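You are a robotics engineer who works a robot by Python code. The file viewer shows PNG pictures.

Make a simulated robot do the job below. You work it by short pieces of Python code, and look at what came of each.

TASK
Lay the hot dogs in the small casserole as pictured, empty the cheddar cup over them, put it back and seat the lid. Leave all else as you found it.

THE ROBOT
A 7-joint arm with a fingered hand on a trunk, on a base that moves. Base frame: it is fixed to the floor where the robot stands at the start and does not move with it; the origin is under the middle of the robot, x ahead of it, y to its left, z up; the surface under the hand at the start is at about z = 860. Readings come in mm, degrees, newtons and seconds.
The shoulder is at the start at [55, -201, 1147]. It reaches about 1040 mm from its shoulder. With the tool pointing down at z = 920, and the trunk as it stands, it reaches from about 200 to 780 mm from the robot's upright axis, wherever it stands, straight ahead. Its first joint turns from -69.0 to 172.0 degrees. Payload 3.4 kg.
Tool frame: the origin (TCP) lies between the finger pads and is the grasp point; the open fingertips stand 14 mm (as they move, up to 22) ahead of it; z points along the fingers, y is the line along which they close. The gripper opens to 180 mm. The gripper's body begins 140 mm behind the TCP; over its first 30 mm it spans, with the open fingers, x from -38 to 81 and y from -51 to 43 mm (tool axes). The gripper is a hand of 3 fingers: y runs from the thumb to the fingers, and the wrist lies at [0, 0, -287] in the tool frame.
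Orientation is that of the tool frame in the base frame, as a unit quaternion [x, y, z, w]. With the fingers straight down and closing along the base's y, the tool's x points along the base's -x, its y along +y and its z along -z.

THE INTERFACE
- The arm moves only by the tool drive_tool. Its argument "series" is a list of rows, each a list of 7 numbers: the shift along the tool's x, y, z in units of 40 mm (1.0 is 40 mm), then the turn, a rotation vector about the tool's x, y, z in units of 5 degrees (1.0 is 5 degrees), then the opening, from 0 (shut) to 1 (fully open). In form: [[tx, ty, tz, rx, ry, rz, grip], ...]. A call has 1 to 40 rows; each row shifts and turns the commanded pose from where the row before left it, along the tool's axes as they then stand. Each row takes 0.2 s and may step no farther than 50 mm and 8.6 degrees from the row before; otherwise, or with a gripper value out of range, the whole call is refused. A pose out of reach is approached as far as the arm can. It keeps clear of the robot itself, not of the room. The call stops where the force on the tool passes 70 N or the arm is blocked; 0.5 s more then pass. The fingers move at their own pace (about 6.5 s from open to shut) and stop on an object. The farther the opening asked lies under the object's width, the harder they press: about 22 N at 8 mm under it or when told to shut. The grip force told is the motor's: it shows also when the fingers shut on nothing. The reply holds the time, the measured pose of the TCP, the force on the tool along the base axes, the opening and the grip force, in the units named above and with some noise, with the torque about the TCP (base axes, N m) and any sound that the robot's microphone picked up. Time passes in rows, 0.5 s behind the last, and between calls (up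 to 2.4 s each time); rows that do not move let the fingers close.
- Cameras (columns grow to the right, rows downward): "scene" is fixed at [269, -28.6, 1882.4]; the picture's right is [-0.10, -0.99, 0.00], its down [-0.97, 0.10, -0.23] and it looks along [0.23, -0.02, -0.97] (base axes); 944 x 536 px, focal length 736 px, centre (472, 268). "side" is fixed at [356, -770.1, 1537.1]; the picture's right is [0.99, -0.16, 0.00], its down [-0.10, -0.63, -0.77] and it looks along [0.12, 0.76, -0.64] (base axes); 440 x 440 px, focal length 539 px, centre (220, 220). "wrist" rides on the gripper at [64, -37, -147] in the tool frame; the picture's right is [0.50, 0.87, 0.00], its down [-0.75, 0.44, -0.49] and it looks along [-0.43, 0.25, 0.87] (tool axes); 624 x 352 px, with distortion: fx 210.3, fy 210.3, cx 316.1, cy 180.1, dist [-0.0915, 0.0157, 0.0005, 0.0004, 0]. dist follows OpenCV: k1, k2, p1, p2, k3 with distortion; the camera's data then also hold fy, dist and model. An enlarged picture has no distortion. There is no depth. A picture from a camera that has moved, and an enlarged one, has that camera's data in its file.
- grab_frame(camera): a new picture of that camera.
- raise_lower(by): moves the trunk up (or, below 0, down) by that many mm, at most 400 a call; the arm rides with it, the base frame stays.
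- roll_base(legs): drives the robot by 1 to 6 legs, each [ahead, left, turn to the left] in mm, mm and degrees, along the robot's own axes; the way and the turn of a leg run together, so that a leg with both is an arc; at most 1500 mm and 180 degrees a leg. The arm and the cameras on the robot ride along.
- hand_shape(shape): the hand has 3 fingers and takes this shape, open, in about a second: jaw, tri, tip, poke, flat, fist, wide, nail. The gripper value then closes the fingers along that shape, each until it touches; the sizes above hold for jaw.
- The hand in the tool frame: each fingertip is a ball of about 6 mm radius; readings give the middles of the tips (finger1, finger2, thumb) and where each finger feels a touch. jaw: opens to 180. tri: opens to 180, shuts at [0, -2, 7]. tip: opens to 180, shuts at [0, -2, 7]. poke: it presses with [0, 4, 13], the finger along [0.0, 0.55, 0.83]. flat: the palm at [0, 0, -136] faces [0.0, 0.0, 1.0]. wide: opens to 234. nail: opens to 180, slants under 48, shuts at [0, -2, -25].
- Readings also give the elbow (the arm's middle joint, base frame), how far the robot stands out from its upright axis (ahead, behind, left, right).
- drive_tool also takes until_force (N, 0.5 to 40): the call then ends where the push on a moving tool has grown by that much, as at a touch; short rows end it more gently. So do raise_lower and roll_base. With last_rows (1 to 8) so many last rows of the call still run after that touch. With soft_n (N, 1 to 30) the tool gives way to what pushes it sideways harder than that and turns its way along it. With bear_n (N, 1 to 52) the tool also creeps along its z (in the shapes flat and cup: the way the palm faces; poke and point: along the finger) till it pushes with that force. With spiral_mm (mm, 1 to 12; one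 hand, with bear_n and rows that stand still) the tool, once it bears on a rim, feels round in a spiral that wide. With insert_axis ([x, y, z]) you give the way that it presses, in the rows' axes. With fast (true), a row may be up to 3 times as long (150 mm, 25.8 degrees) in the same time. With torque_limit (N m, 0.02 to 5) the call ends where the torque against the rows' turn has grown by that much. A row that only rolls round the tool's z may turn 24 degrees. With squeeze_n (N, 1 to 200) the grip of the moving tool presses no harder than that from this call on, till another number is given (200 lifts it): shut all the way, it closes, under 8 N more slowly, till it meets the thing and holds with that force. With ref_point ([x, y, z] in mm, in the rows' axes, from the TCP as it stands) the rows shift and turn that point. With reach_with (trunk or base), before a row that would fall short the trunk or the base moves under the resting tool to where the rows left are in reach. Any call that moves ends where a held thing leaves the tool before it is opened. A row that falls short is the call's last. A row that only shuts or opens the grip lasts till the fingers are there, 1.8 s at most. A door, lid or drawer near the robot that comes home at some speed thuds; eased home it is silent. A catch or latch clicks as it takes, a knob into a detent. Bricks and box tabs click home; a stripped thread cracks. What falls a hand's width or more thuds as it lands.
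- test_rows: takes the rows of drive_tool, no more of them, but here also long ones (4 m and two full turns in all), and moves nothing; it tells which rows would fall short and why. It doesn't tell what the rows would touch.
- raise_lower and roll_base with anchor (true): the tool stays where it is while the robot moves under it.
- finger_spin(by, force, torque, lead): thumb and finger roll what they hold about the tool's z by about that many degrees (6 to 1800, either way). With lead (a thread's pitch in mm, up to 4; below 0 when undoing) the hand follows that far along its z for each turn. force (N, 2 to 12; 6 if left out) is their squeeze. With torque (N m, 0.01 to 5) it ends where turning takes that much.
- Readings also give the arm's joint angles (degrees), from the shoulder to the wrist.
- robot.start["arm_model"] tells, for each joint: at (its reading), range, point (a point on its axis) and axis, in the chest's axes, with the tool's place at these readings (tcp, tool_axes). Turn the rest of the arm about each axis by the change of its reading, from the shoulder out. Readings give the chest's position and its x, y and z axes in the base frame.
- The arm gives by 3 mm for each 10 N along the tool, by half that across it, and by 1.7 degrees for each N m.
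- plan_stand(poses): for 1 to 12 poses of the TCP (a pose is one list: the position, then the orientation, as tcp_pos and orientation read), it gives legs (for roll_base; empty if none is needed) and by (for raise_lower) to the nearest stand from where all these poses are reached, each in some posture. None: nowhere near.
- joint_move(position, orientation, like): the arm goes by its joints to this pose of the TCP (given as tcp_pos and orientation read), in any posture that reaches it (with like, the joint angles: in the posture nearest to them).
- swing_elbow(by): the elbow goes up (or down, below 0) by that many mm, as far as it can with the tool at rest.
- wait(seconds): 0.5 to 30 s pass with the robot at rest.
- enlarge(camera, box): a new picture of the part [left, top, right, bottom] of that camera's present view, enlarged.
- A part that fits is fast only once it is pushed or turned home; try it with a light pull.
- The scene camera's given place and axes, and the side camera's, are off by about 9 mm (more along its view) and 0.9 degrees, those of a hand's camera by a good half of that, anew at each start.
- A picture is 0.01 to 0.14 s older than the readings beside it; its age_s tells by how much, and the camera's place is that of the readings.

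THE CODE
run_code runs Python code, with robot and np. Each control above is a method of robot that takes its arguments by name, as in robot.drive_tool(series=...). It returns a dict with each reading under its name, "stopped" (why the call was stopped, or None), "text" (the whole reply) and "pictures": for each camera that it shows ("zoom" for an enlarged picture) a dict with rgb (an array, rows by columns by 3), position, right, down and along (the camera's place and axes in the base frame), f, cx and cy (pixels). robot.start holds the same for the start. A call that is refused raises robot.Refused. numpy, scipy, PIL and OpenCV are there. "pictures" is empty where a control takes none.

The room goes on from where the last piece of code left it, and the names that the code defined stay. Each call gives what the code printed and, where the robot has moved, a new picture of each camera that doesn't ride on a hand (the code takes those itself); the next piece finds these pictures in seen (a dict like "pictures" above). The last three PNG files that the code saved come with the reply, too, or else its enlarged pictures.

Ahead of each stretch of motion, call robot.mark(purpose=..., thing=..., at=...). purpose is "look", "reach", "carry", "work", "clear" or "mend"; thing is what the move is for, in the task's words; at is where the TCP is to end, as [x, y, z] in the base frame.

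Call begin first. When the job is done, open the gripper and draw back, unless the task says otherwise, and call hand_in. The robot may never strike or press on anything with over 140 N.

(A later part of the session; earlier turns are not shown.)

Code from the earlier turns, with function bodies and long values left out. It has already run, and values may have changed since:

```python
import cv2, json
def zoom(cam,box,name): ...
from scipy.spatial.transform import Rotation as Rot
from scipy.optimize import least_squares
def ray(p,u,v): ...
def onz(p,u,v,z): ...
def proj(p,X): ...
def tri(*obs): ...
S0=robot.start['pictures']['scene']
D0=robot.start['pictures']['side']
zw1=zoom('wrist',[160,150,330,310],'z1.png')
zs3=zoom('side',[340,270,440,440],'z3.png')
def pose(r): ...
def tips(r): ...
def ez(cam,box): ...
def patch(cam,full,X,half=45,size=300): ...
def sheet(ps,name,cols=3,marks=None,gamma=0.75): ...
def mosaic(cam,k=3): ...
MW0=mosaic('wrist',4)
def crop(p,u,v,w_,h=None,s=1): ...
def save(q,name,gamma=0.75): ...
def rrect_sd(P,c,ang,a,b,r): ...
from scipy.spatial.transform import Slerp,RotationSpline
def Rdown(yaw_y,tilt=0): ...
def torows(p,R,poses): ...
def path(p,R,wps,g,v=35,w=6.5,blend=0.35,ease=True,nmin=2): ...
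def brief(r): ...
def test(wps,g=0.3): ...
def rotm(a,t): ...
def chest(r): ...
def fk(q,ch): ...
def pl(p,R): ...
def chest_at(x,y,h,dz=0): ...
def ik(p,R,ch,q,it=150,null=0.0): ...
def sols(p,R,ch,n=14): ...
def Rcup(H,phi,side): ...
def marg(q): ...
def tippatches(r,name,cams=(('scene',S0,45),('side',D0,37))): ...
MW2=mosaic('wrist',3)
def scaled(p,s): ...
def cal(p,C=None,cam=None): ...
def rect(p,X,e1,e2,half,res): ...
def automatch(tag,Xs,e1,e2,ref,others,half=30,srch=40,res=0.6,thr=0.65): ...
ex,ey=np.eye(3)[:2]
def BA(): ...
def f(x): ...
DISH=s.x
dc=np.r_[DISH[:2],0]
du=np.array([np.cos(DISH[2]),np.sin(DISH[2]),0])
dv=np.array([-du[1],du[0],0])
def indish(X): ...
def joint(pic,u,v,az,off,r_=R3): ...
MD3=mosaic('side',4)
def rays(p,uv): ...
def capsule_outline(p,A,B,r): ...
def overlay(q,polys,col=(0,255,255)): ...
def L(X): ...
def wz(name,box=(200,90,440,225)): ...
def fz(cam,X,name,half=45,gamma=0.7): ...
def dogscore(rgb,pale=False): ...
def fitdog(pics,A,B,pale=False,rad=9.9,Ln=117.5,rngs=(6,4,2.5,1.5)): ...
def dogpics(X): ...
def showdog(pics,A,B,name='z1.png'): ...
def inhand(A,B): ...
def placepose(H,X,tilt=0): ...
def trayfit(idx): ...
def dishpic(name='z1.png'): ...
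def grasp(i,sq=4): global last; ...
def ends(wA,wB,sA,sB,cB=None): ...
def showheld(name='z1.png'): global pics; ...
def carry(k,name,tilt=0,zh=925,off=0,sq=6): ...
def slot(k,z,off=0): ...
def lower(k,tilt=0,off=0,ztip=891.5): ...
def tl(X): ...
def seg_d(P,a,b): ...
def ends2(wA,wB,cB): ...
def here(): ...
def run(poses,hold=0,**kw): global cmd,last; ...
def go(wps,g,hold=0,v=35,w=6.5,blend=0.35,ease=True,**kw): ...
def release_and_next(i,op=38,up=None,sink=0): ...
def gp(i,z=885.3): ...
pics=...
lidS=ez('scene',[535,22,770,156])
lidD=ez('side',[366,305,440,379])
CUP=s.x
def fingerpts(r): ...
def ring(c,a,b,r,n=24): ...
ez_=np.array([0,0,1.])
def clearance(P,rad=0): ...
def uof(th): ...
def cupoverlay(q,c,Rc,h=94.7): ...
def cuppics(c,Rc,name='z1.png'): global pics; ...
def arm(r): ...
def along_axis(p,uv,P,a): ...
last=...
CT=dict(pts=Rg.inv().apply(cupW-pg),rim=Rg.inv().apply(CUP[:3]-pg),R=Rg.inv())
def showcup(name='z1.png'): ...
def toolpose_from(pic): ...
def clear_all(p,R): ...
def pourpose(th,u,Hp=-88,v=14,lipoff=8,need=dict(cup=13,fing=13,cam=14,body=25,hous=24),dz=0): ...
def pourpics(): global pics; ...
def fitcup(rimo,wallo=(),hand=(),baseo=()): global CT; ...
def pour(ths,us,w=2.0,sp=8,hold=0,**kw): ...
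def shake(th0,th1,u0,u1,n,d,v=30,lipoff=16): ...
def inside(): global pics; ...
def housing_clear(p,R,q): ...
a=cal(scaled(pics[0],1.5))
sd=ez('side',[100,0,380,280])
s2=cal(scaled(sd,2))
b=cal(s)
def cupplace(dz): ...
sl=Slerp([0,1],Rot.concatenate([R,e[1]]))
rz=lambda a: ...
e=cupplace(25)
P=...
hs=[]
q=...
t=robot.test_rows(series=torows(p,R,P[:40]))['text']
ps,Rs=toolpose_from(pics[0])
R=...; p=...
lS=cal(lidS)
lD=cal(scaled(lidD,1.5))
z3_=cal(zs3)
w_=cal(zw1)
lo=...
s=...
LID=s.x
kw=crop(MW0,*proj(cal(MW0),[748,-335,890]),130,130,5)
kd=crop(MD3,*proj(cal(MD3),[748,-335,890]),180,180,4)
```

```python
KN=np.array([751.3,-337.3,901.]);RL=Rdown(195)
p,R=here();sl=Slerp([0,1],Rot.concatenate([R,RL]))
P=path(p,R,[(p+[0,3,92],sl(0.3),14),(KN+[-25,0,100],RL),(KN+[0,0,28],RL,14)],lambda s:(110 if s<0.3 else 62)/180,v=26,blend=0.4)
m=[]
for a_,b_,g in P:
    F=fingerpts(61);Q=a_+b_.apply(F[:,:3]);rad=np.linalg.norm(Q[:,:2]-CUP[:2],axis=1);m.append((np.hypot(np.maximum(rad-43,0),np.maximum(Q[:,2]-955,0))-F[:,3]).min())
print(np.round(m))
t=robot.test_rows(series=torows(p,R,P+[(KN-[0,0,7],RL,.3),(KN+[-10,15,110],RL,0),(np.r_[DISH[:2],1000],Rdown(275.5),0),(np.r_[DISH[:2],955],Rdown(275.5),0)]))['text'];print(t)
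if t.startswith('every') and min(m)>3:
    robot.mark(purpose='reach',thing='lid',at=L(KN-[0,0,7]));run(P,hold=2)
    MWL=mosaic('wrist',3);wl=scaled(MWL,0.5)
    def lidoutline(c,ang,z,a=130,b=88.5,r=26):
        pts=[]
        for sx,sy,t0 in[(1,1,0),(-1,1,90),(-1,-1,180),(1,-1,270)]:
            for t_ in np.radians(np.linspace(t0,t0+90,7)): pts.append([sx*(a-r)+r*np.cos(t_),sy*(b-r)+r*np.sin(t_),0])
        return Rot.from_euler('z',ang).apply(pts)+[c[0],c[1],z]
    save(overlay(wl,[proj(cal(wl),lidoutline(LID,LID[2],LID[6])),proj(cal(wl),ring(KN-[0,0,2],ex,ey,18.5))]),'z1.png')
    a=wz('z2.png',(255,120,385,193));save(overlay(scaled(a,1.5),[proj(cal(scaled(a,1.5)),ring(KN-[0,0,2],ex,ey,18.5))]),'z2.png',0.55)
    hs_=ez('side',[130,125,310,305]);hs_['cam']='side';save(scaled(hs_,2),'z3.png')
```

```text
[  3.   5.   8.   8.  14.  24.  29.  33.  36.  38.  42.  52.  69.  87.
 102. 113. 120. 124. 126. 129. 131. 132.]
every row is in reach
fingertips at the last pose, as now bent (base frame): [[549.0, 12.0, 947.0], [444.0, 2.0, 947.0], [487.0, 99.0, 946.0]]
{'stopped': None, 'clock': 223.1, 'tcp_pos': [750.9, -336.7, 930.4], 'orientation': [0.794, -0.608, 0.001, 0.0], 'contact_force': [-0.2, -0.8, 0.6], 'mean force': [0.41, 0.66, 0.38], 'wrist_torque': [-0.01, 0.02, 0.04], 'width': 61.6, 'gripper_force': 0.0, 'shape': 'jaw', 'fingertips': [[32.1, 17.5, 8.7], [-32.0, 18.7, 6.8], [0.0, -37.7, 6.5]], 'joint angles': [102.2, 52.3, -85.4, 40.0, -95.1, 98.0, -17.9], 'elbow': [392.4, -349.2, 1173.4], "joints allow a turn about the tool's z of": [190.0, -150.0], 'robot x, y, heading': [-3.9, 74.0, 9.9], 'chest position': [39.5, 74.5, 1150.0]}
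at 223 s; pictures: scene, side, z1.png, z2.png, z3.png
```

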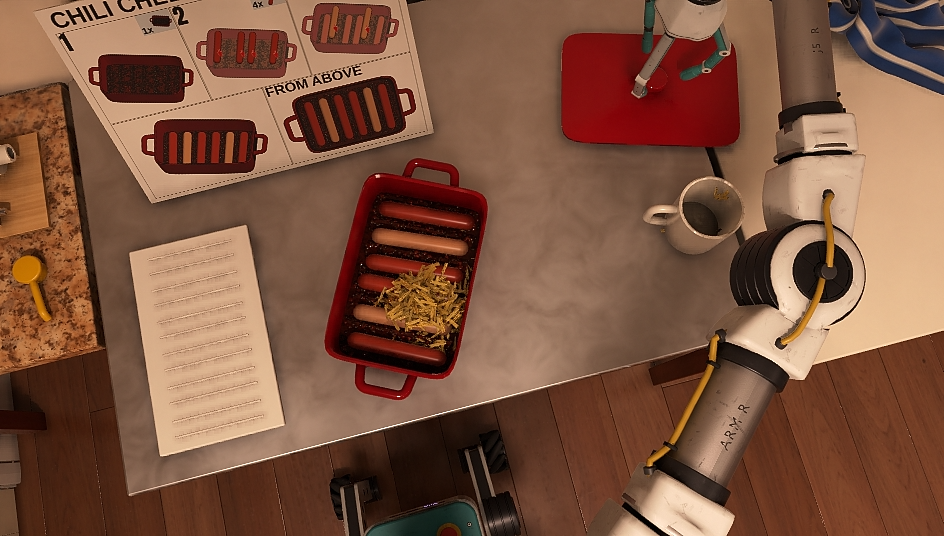

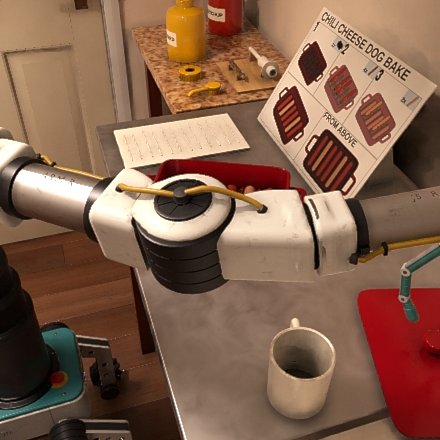

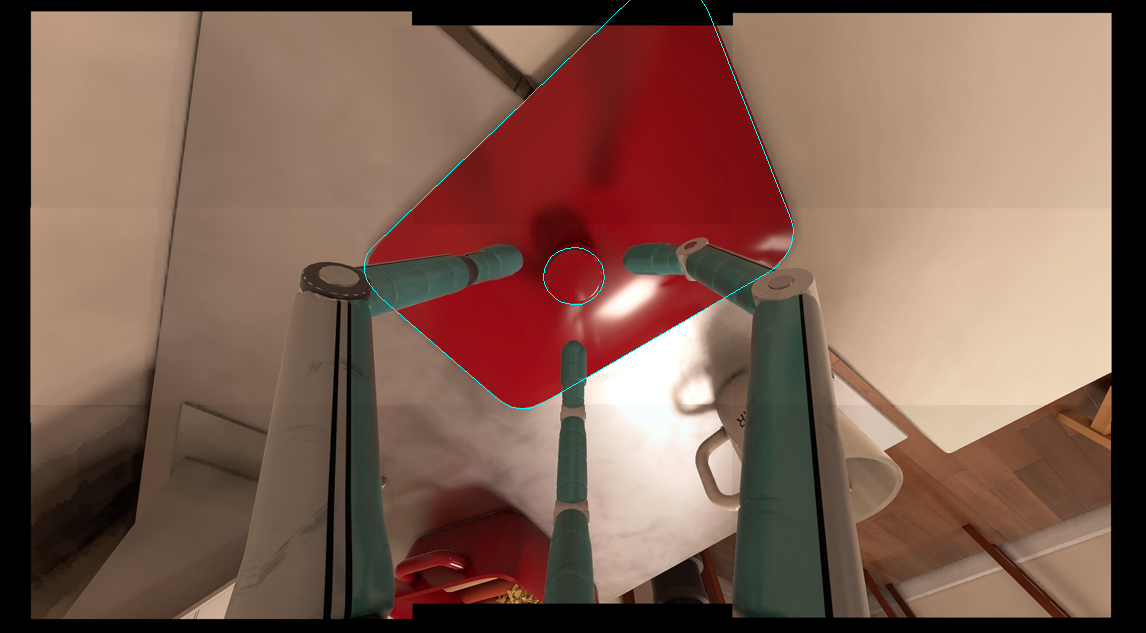

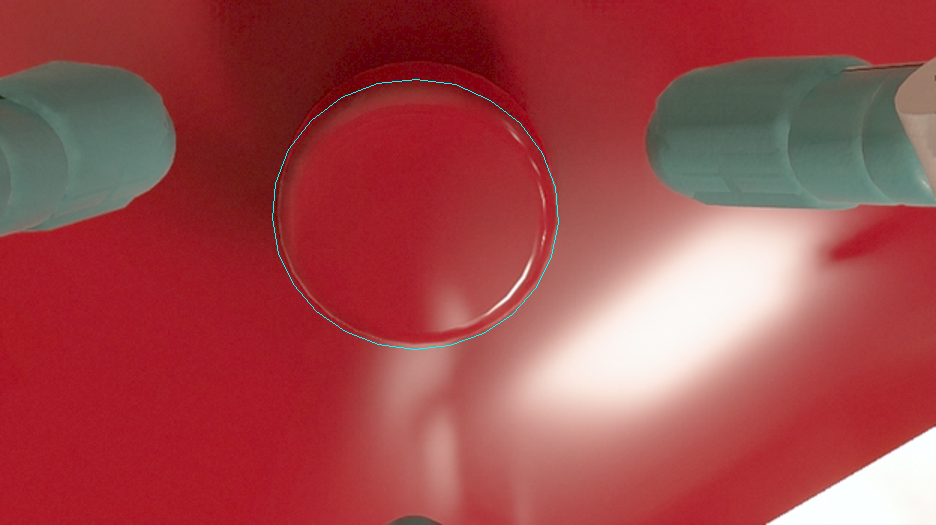

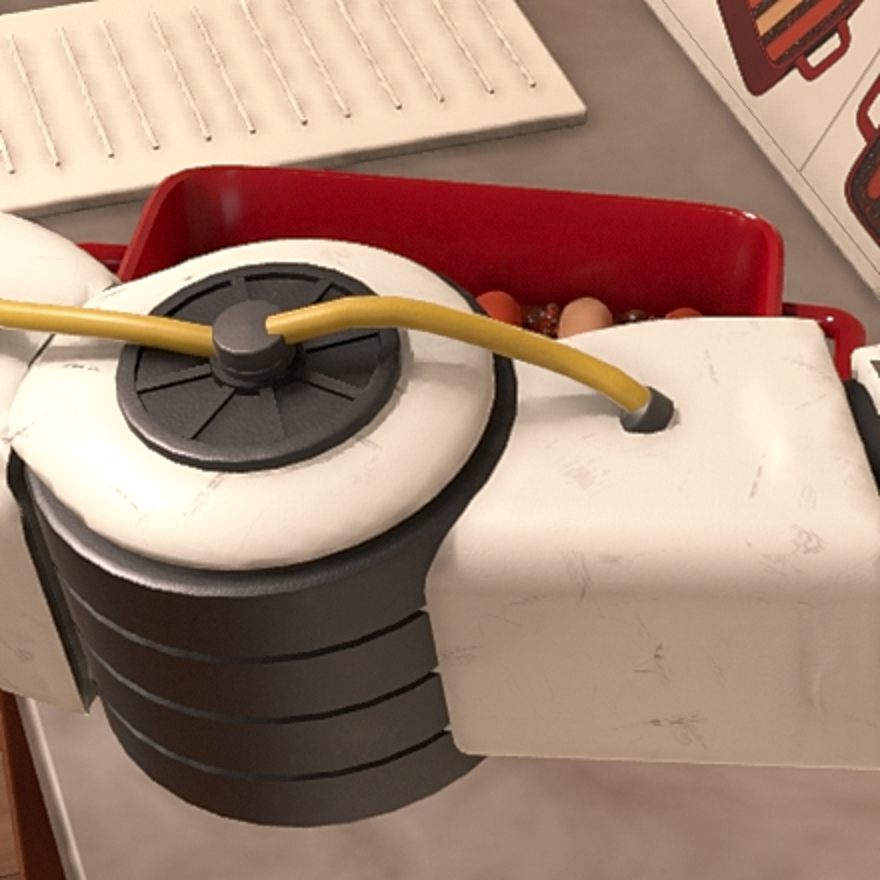

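```python
MS5=mosaic('scene',4)
cd5=crop(MS5,406*4,278*4,800,1000);save(overlay(cd5,[proj(cal(cd5),lidoutline(DISH,DISH[2],930.2,129,87.2,25))]),'z1.png',0.65)
save(crop(MS5,470*4,260*4,2600,1700,0.5),'z2.png')
wd=ez('wrist',[210,270,350,349]);wd['cam']='wrist';save(scaled(wd,2),'z3.png')
# heap height: plane sweep between the scene picture and the last clear side picture
sd['blur']=cv2.GaussianBlur(sd['rgb'],(0,0),0.3);MS5['blur']=cv2.GaussianBlur(MS5['rgb'],(0,0),1.5)
for u_,v_ in[(-28,10),(-28,-5),(-20,0),(-36,5),(-25,-20)]:
    sc=[]
    for z in range(890,945,2):
        X=dc+du*u_+dv*v_+[0,0,z];A=rect(cal(MS5),X,ex,ey,16,0.9);B=rect(cal(sd),X,ex,ey,18,0.9);sc.append(cv2.matchTemplate(B,A,cv2.TM_CCOEFF_NORMED).max())
    print(u_,v_,890+2*int(np.argmax(sc)),round(max(sc),2))
```

```text
-28 10 924 0.36
-28 -5 926 0.34
-20 0 890 0.36
-36 5 924 0.28
-25 -20 924 0.57
at 223 s; pictures: z1.png, z2.png, z3.png
```

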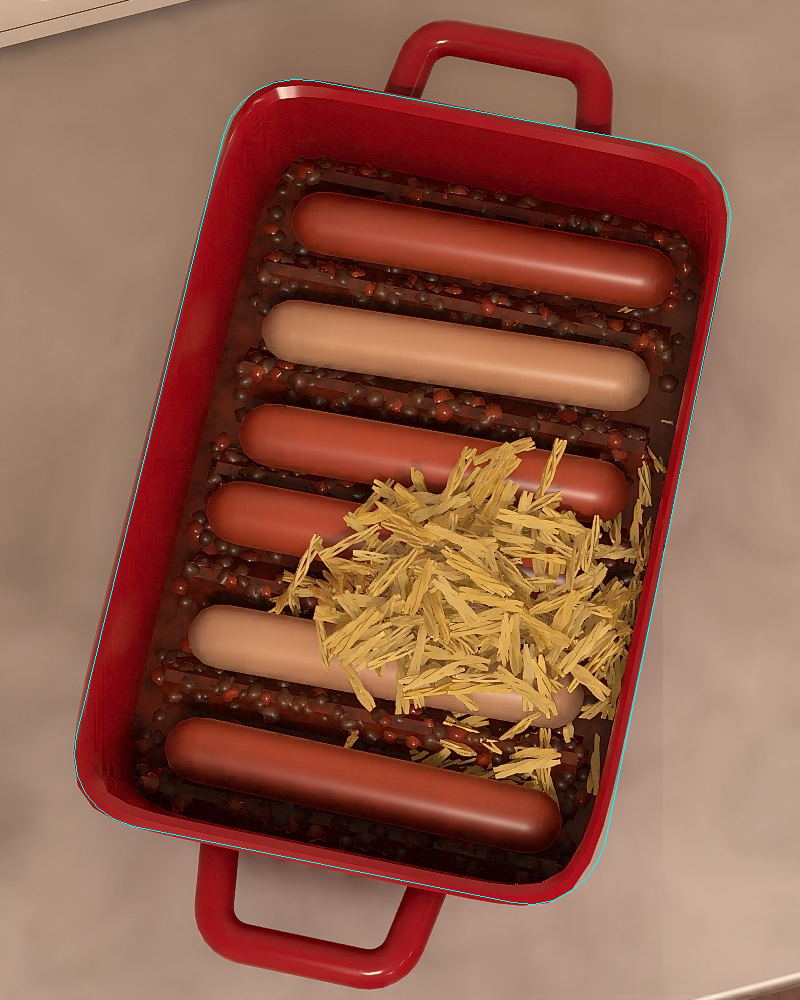

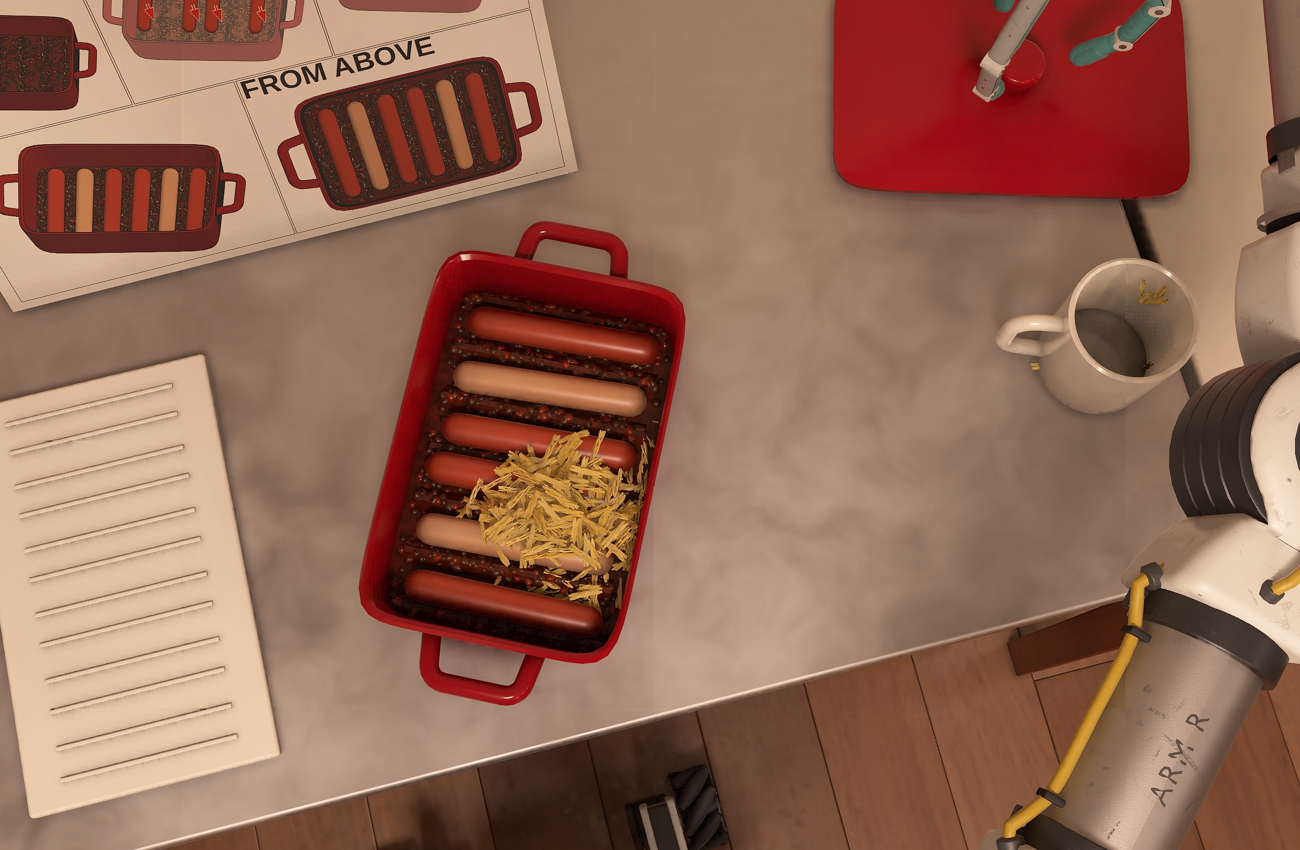

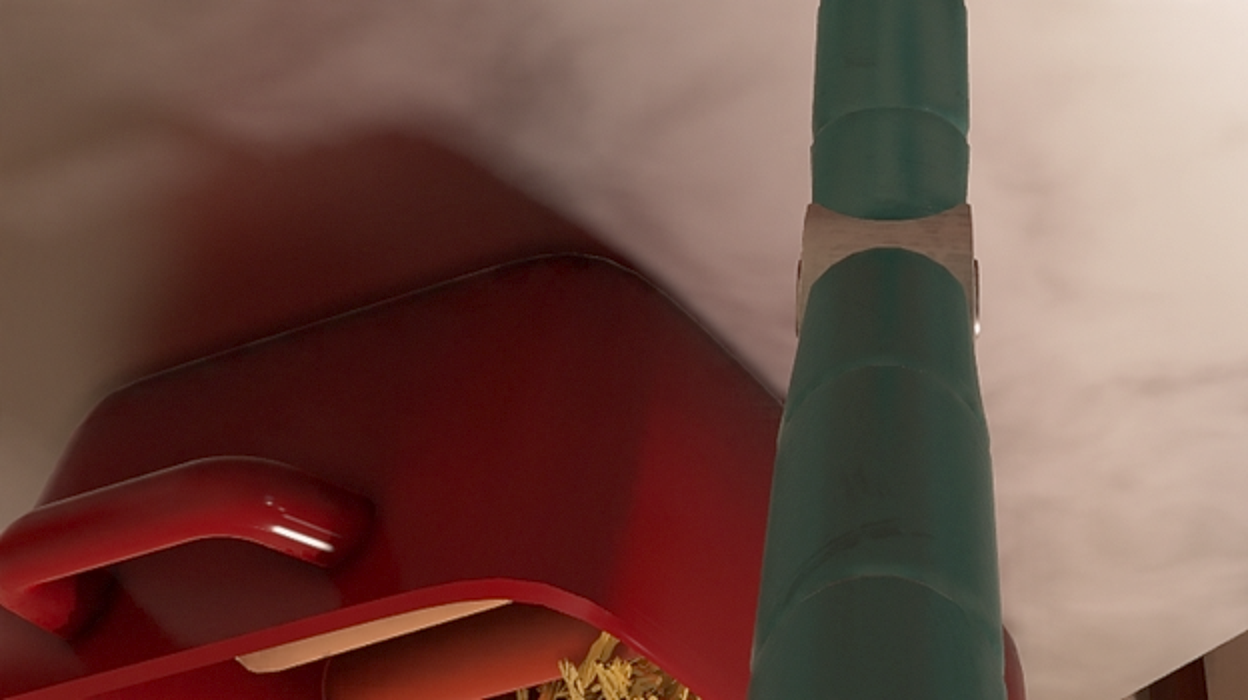

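```python
go([(KN-[0,0,8],RL)],62/180,v=6,until_force=3)
p,R=here()
if last['stopped']: run([(p+[0,0,1.2],R,62/180)])
if p[2]<900:
    last=robot.drive_tool(series=[[0,0,0,0,0,0,0]]*3,squeeze_n=20);brief(last)
def lidpics(c,Rl,name='z1.png'):
    global pics
    M=scaled(mosaic('wrist',2),0.6);s=ez('scene',[max(0,proj(S0,c)[0]-260),max(0,proj(S0,c)[1]-148),max(0,proj(S0,c)[0]-260)+520,max(0,proj(S0,c)[1]-148)+296]);s['cam']='scene'
    d=patch('side',D0,c,100,440);d['cam']='side';pics=[M,scaled(d,2),s]
    O=c+Rl.apply(lidoutline([0,0],0,0));K=c+Rl.apply(ring(np.array([0,0,29.5]),ex,ey,18.5))
    for q,n in zip(pics,('z1.png','z2.png','z3.png')): save(overlay(q,[proj(cal(q),O),proj(cal(q),K)]),n)
LC=np.r_[LID[:2],LID[6]];LR=Rot.from_euler('z',LID[2]);lidpics(LC,LR)
```

```text
{'stopped': None, 'clock': 225.3, 'tcp_pos': [751.6, -338.2, 892.0], 'orientation': [0.795, -0.607, 0.001, 0.0], 'contact_force': [0.7, -0.2, 0.2], 'wrist_torque': [0.0, 0.0, -0.02], 'width': 61.6, 'gripper_force': 0.0, 'shape': 'jaw', 'fingertips': [[32.1, 17.5, 8.7], [-32.0, 18.7, 6.8], [0.0, -37.7, 6.5]], 'joint angles': [98.5, 52.8, -85.2, 40.8, -94.4, 94.6, -17.5], 'elbow': [388.3, -351.5, 1162.2], "joints allow a turn about the tool's z of": [190.0, -150.0], 'robot x, y, heading': [-4.0, 74.0, 9.9], 'chest position': [39.5, 74.5, 1150.0]}
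{'stopped': None, 'clock': 228.1, 'tcp_pos': [752.6, -337.4, 892.7], 'orientation': [0.795, -0.607, 0.0, 0.002], 'contact_force': [0.1, 1.6, -0.7], 'mean force': [-0.17, 0.0, 0.11], 'wrist_torque': [-0.04, 0.04, 0.0], 'width': 22.6, 'gripper_force': 14.4, 'shape': 'jaw', 'fingertips': [[13.3, 7.6, 7.9], [-13.1, 7.0, 7.3], [0.3, -17.3, 5.7]], 'touch': [[14.4, 7.5, 3.5], [-13.1, 7.4, 2.3], [-0.4, -17.0, -0.8]], 'joint angles': [98.6, 53.0, -85.2, 41.3, -94.5, 94.7, -17.2], 'elbow': [391.0, -351.0, 1158.9], "joints allow a turn about the tool's z of": [190.0, -150.0], 'robot x, y, heading': [-3.9, 74.0, 9.9], 'chest position': [40.0, 74.6, 1150.0]}
at 228 s; pictures: scene, side, z1.png, z2.png, z3.png
```

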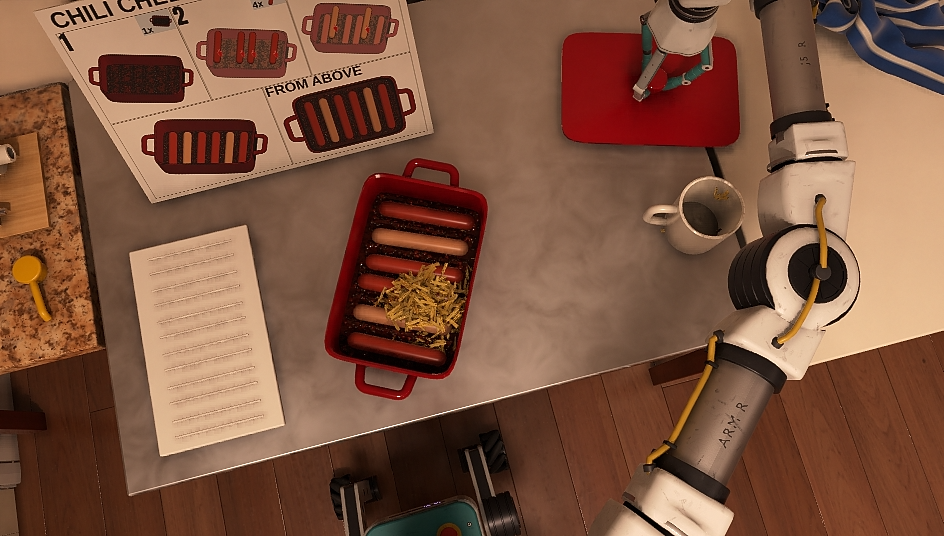

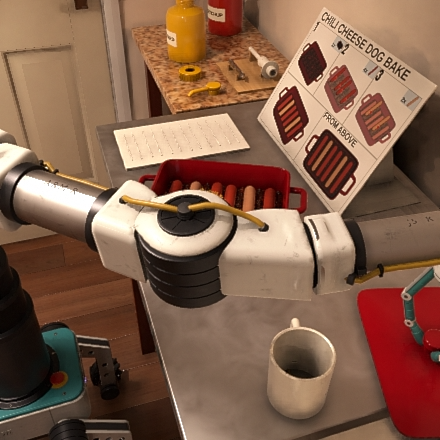

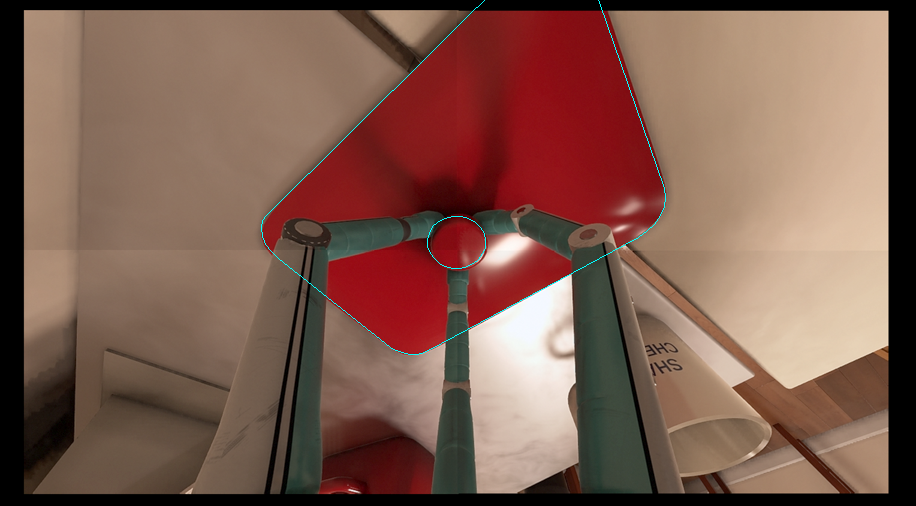

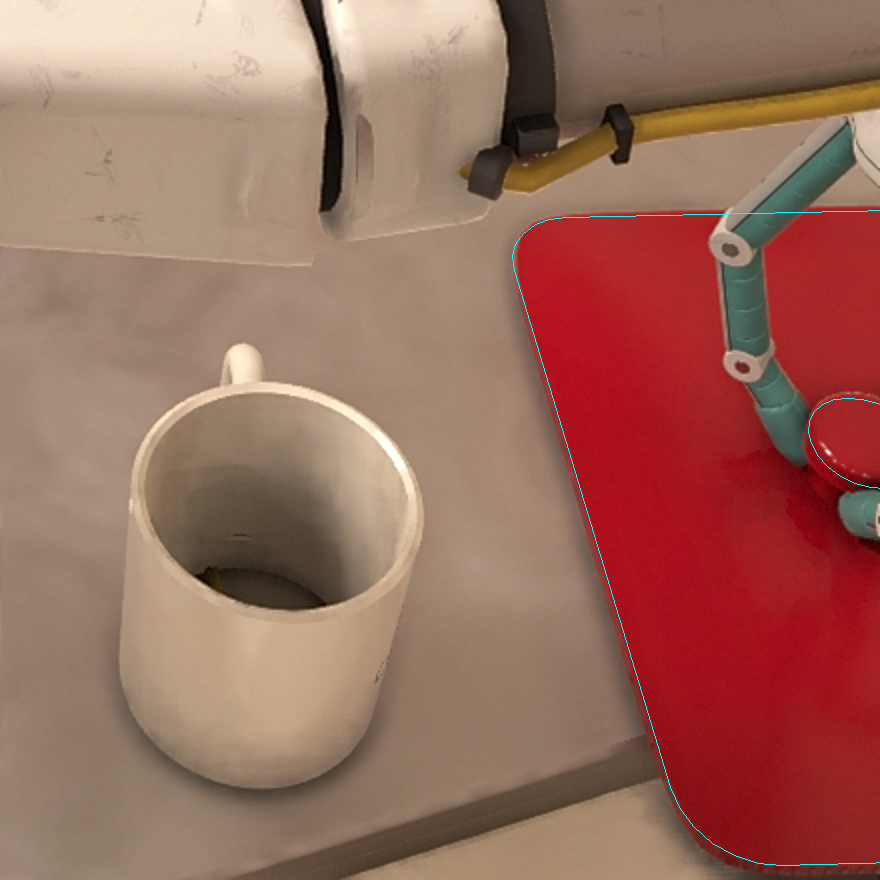

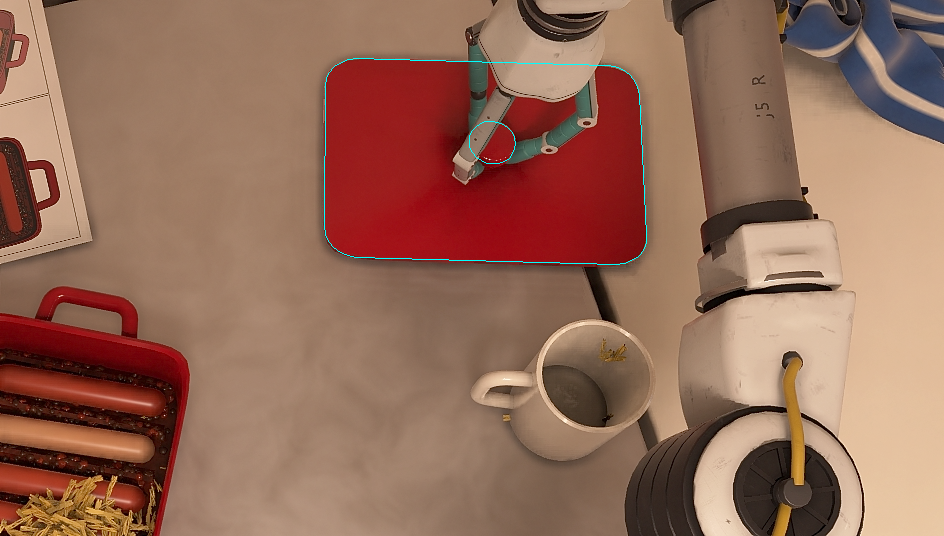

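```python
pg,Rg=pose(last);LT=dict(c=Rg.inv().apply(LC-pg),R=Rg.inv()*LR)
def lidpose(zc,dxy=(0,0)):
    R=Rot.from_euler('z',DISH[2])*LT['R'].inv();return np.r_[DISH[:2]+dxy,zc]-R.apply(LT['c']),R
def showlid():
    p,R=pose(last);lidpics(p+R.apply(LT['c']),R*LT['R'])
robot.mark(purpose='carry',thing='lid',at=L(lidpose(935)[0]))
go([(pg+[0,0,28],Rg)],0,v=8,hold=2)
if last['mean force'][2]<-1.5 and last['width']>15 and last['width']<29 and not last['stopped']:
    p,R=here();e=lidpose(962);sl=Slerp([0,1],Rot.concatenate([R,e[1]]))
    P=path(p,R,[(p+[-8,35,95],sl(0.03),14),(lidpose(995)[0],e[1]),(*e,8)],0,v=22,w=4,blend=0.48)
    O=lidoutline([0,0],0,-10);O=np.concatenate([O*(1-t)+np.roll(O,1,0)*t for t in np.linspace(0,1,8)]);m=[]
    for a_,b_,_ in P:
        Q=a_+b_.apply(LT['c']+LT['R'].apply(O));m.append(np.hypot(np.maximum(np.linalg.norm(Q[:,:2]-CUP[:2],axis=1)-75,0),np.maximum(Q[:,2]-955,0)).min())
    t=robot.test_rows(series=torows(p,R,P[:40]))['text'];print(len(P),min(m),t)
    if t.startswith('every') and min(m)>5: run(P,hold=2)
showlid()
```

```text
{'stopped': None, 'clock': 230.3, 'tcp_pos': [753.4, -338.0, 921.4], 'orientation': [0.794, -0.607, 0.001, -0.001], 'contact_force': [0.3, 0.1, -5.1], 'mean force': [-0.43, 0.15, -5.42], 'wrist_torque': [0.01, 0.0, -0.01], 'width': 23.0, 'gripper_force': 20.1, 'shape': 'jaw', 'fingertips': [[13.3, 7.6, 7.9], [-13.2, 8.3, 4.9], [0.2, -15.1, 5.3]], 'touch': [[14.1, 7.7, 4.1], [-12.2, 7.4, 4.3], [0.0, -15.9, 0.4]], 'joint angles': [101.3, 52.4, -85.1, 40.3, -95.1, 97.3, -17.7], 'elbow': [392.5, -347.3, 1174.9], "joints allow a turn about the tool's z of": [190.0, -150.0], 'robot x, y, heading': [-4.0, 74.0, 9.9], 'chest position': [40.2, 74.3, 1150.0]}
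33 31.6971506012324 every row is in reach
fingertips at the last pose, as now bent (base frame): [[509.0, 32.0, 977.0], [482.0, 30.0, 978.0], [493.0, 54.0, 978.0]]
{'stopped': None, 'clock': 237.9, 'tcp_pos': [494.0, 39.3, 983.7], 'orientation': [0.999, 0.05, 0.0, 0.003], 'contact_force': [-0.3, -0.7, -5.1], 'mean force': [-0.19, -0.08, -5.43], 'wrist_torque': [-0.01, 0.01, 0.01], 'width': 22.2, 'gripper_force': 20.2, 'shape': 'jaw', 'fingertips': [[14.3, 9.1, 6.9], [-13.2, 8.3, 4.9], [0.2, -15.1, 5.3]], 'touch': [[14.0, 9.3, 3.4], [-13.0, 8.0, 3.4], [-0.5, -15.4, 0.5]], 'joint angles': [107.4, 43.0, -84.6, 105.2, -79.5, 100.6, -22.2], 'elbow': [424.4, -296.5, 1208.6], "joints allow a turn about the tool's z of": [200.0, -150.0], 'robot x, y, heading': [-3.9, 74.0, 9.9], 'chest position': [39.3, 77.3, 1149.1]}
at 238 s; pictures: scene, side, z1.png, z2.png, z3.png
```

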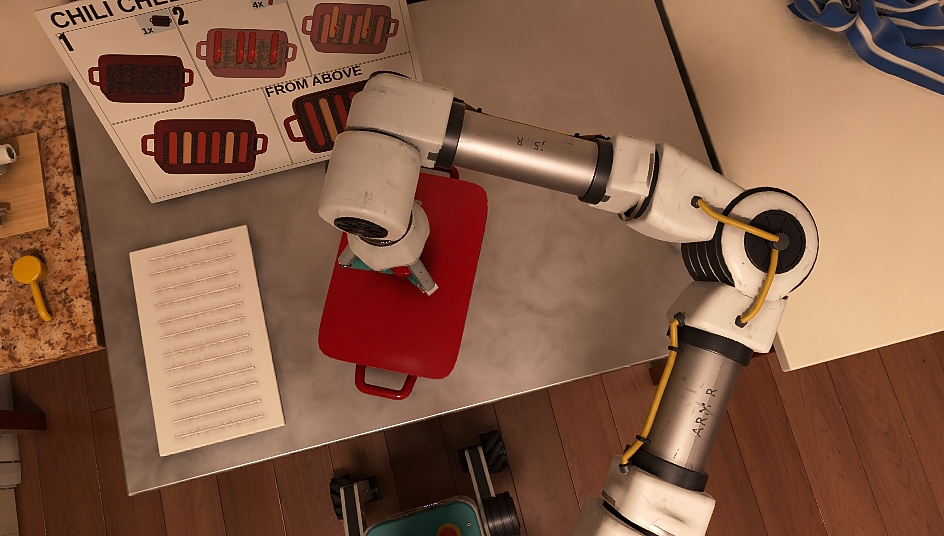

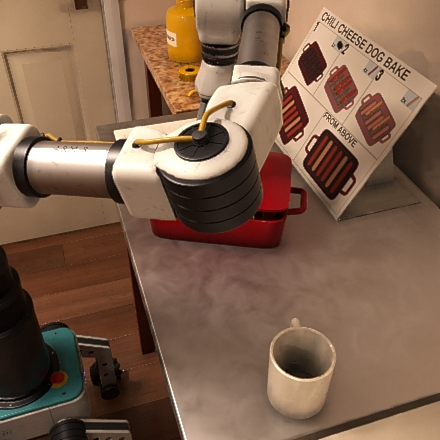

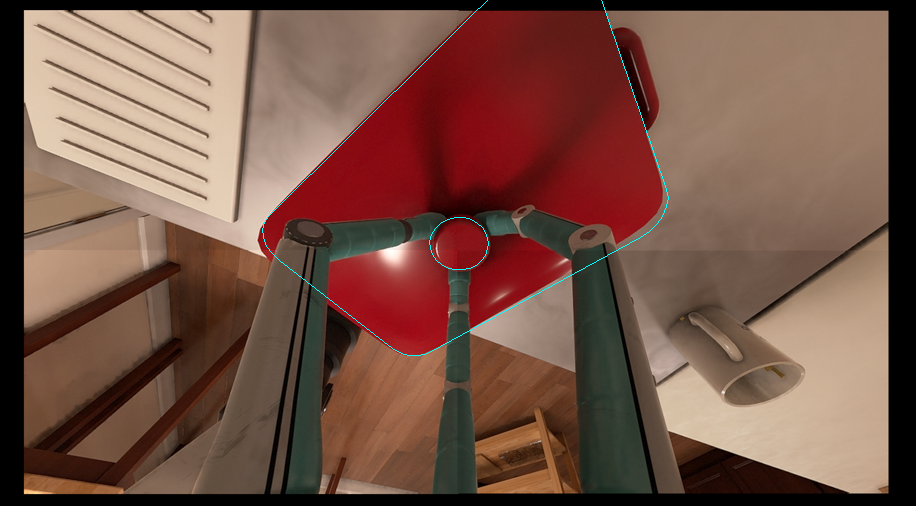

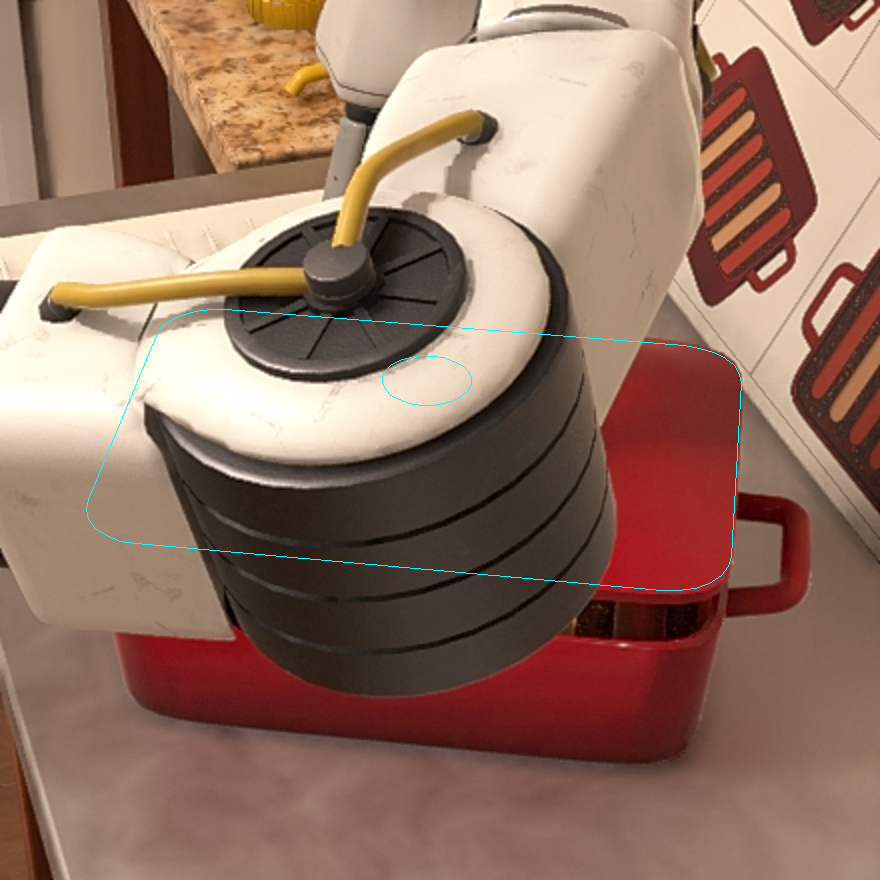

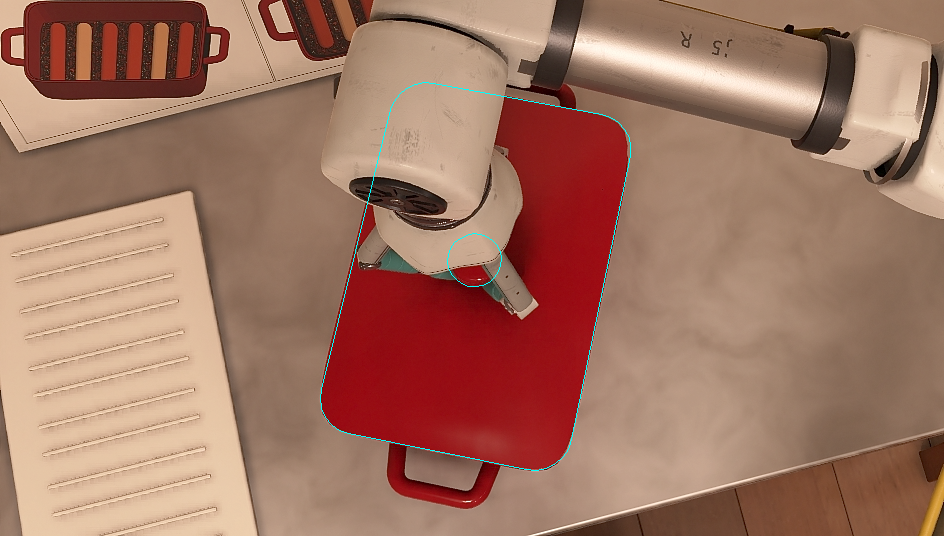

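```python
def edgepts(pic,O,rg=5,thr=0.45):
    p=cal(pic);Hh=proj(p,O);Hh=np.r_[Hh,Hh[:1]];l=np.r_[0,np.cumsum(np.linalg.norm(np.diff(Hh,axis=0),axis=1))];t=np.linspace(0,l[-1],200,endpoint=False)
    Q=np.stack([np.interp(t,l,Hh[:,0]),np.interp(t,l,Hh[:,1])],1);T=np.roll(Q,-1,0)-np.roll(Q,1,0);N=np.stack([T[:,1],-T[:,0]],1);N/=np.linalg.norm(N,axis=1)[:,None];N*=np.sign(((Q-Q.mean(0))*N).sum(1))[:,None]
    rgb=pic['rgb'].astype('float32')+4;red=np.log(rgb[...,0]/rgb[...,1]);g=cv2.GaussianBlur(rgb[...,1],(0,0),0.8)
    k=p['f']/((O.mean(0)-p['position'])@p['along']);tt=np.linspace(-rg*k,rg*k,81);G=(Q[:,None]+N[:,None]*tt[None,:,None]).astype('float32')
    pr=cv2.remap(red,G[...,0]-.5,G[...,1]-.5,cv2.INTER_LINEAR);pg_=cv2.remap(g,G[...,0]-.5,G[...,1]-.5,cv2.INTER_LINEAR);j=np.gradient(pg_,axis=1).argmax(1)
    ok=(pr[:,:8].min(1)>0.9)&(pr[:,-8:].max(1)<0.6)&(pr[:,-8:].min(1)>0.02)&(j>4)&(j<76)
    return p,G[np.arange(len(Q)),j][ok]
def fitrect(pl,c,Rl,a,b,r,free=(0,1,2,3,4,5)):
    for rg in(6,3):
        E=[rays(*edgepts(q,c+Rl.apply(lidoutline([0,0],0,0,a,b,r)),rg)) for q in pl]
        def full(y): x=np.zeros(8);x[list(free)]=y;return x
        def f(y):
            x=full(y);cc=c+x[:3];RR=Rot.from_rotvec(np.radians(x[3:6]))*Rl;n=RR.apply(ez_);out=[]
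            for o,d in E:
                X=o+d*(((cc-o)@n)/(d@n))[:,None];out.append(rrect_sd(RR.inv().apply(X-cc),np.zeros(2),0,a+x[6],b+x[7],r))
            return np.concatenate(out)
        s=least_squares(f,np.zeros(len(free)),loss='soft_l1',f_scale=0.5);x=full(s.x);c=c+x[:3];Rl=Rot.from_rotvec(np.radians(x[3:6]))*Rl;a+=x[6];b+=x[7]
    print('centre',c,'in dish',indish(c),'ypr',Rl.as_euler('ZYX',degrees=True),'half',round(a,1),round(b,1),[len(e[1]) for e in E],'med',np.median(np.abs(s.fun)).round(2));return c,Rl
p,R=pose(last);c,Rl=p+R.apply(LT['c']),R*LT['R']
sZ=ez('scene',[190,150,630,400]);sZ['cam']='scene';wZ=mosaic('wrist',2)
print('lid, scene+wrist');c1,R1_=fitrect([sZ,wZ],c,Rl,130,88.5,26,free=range(8))
print('lid, scene only, tilt and height as above');c2,R2_=fitrect([sZ],c1,R1_,130,88.5,26,free=(0,1,5,6,7))
print('dish, scene only');c3,R3_=fitrect([MS5],np.r_[DISH[:2],930],Rot.from_euler('z',DISH[2]),129,87.2,25,free=(0,1,5,6,7))
print('dish, scene + early wrist');c4,R4_=fitrect([MS5,MW2],np.r_[DISH[:2],930],Rot.from_euler('z',DISH[2]),129,87.2,25,free=(0,1,2,5,6,7))
```

```text
lid, scene+wrist
centre [494.313  38.739 959.939] in dish [ -0.6   0.6 959.9] ypr [-16.842   1.787   1.733] half 131.2 88.9 [149, 121] med 0.34
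lid, scene only, tilt and height as above
centre [494.36   38.698 959.939] in dish [ -0.6   0.6 959.9] ypr [-17.125   1.787   1.733] half 131.3 88.9 [145] med 0.29
dish, scene only
centre [494.517  38.66  930.   ] in dish [ -0.4   0.6 930. ] ypr [-17.393   0.      0.   ] half 129.5 87.6 [185] med 0.28
dish, scene + early wrist
centre [495.334  38.772 926.916] in dish [  0.3   1.  926.9] ypr [-17.406   0.      0.   ] half 130.0 87.8 [186, 131] med 0.31
at 238 s; pictures: 467_zoom.png, 468_zoom.png, 469_zoom.png
```

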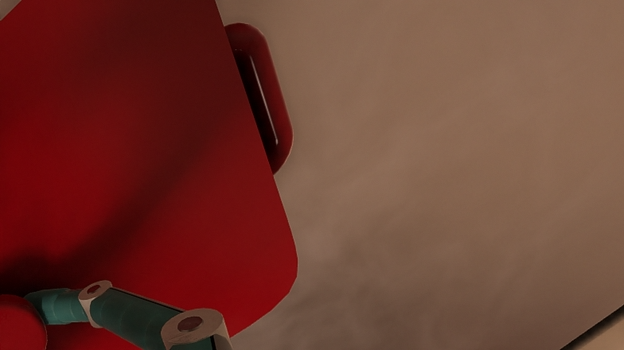

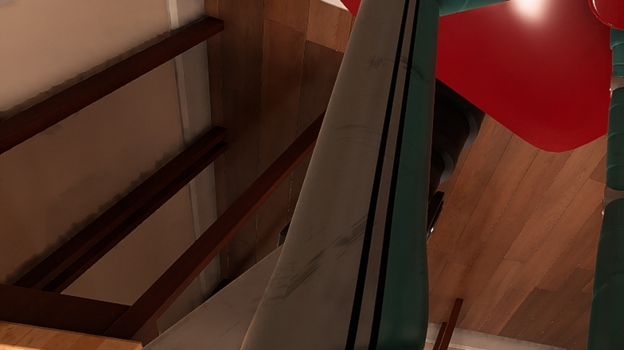

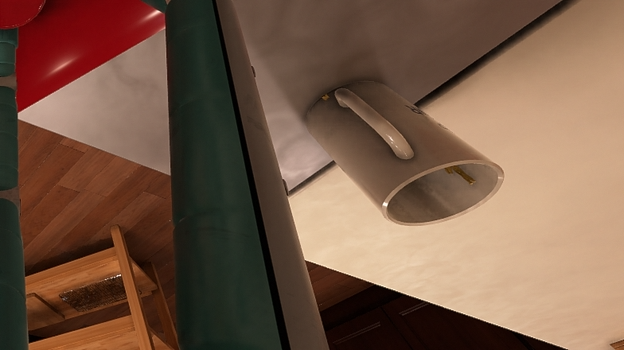

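```python
p,R=toolpose_from(wZ);cmd=(last,p,R);Rl=Rot.from_euler('ZYX',[-17.0,1.6,1.55],degrees=True)
LT=dict(c=R.inv().apply(c1-p),R=R.inv()*Rl)
def lidpose(zc):
    R=Rot.from_euler('z',-17.35,degrees=True)*LT['R'].inv();return np.array([494.7,38.6,zc])-R.apply(LT['c']),R
robot.mark(purpose='carry',thing='lid',at=L(lidpose(933)[0]))
go([(*lidpose(947),5),(*lidpose(927),2.5)],0,w=1.0,until_force=7)
p,R=pose(last);print('lid',indish(p+R.apply(LT['c'])))
def lidcheck():
    p,R=pose(last);sZ=ez('scene',[190,150,630,400]);sZ['cam']='scene';wZ=mosaic('wrist',2)
    c,Rl=fitrect([sZ,wZ],p+R.apply(LT['c']),R*LT['R'],131,88.9,26,free=range(8))
    d=ez('side',[235,180,310,255]);save(scaled(d,2),'z1.png',0.6);save(sZ,'z2.png');save(scaled(wZ,0.6),'z3.png');return c,Rl
lidcheck()
```

```text
{'stopped': "stopped in row 13: the force on the tool changed by as much as was asked; the commanded pose now lies on the row's line, as far along as the tool got", 'clock': 241.0, 'tcp_pos': [495.2, 39.4, 956.3], 'orientation': [0.999, 0.049, 0.01, 0.018], 'contact_force': [-0.5, -0.1, -3.9], 'wrist_torque': [0.02, 0.03, -0.03], 'width': 22.3, 'gripper_force': 19.7, 'shape': 'jaw', 'fingertips': [[14.3, 9.1, 6.9], [-13.2, 8.3, 4.9], [0.2, -15.1, 5.3]], 'touch': [[13.6, 8.7, 2.9], [-12.4, 8.2, 3.8], [-1.1, -16.3, 2.4]], 'joint angles': [106.7, 42.5, -87.4, 106.6, -82.2, 98.6, -21.0], 'elbow': [425.0, -296.5, 1199.7], "joints allow a turn about the tool's z of": [190.0, -150.0], 'robot x, y, heading': [-4.1, 73.9, 9.9], 'chest position': [38.5, 77.4, 1149.8], 'stopped in row 13': "the force on the tool changed by as much as was asked; the commanded pose now lies on the row's line, as far along as the tool got"}
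lid [  0.2  -0.1 932.7]
centre [495.189  38.512 933.551] in dish [  0.3   0.7 933.6] ypr [-16.757   0.297  -0.202] half 130.3 88.2 [147, 130] med 0.27
at 246 s; pictures: scene, side, z1.png, z2.png, z3.png
```

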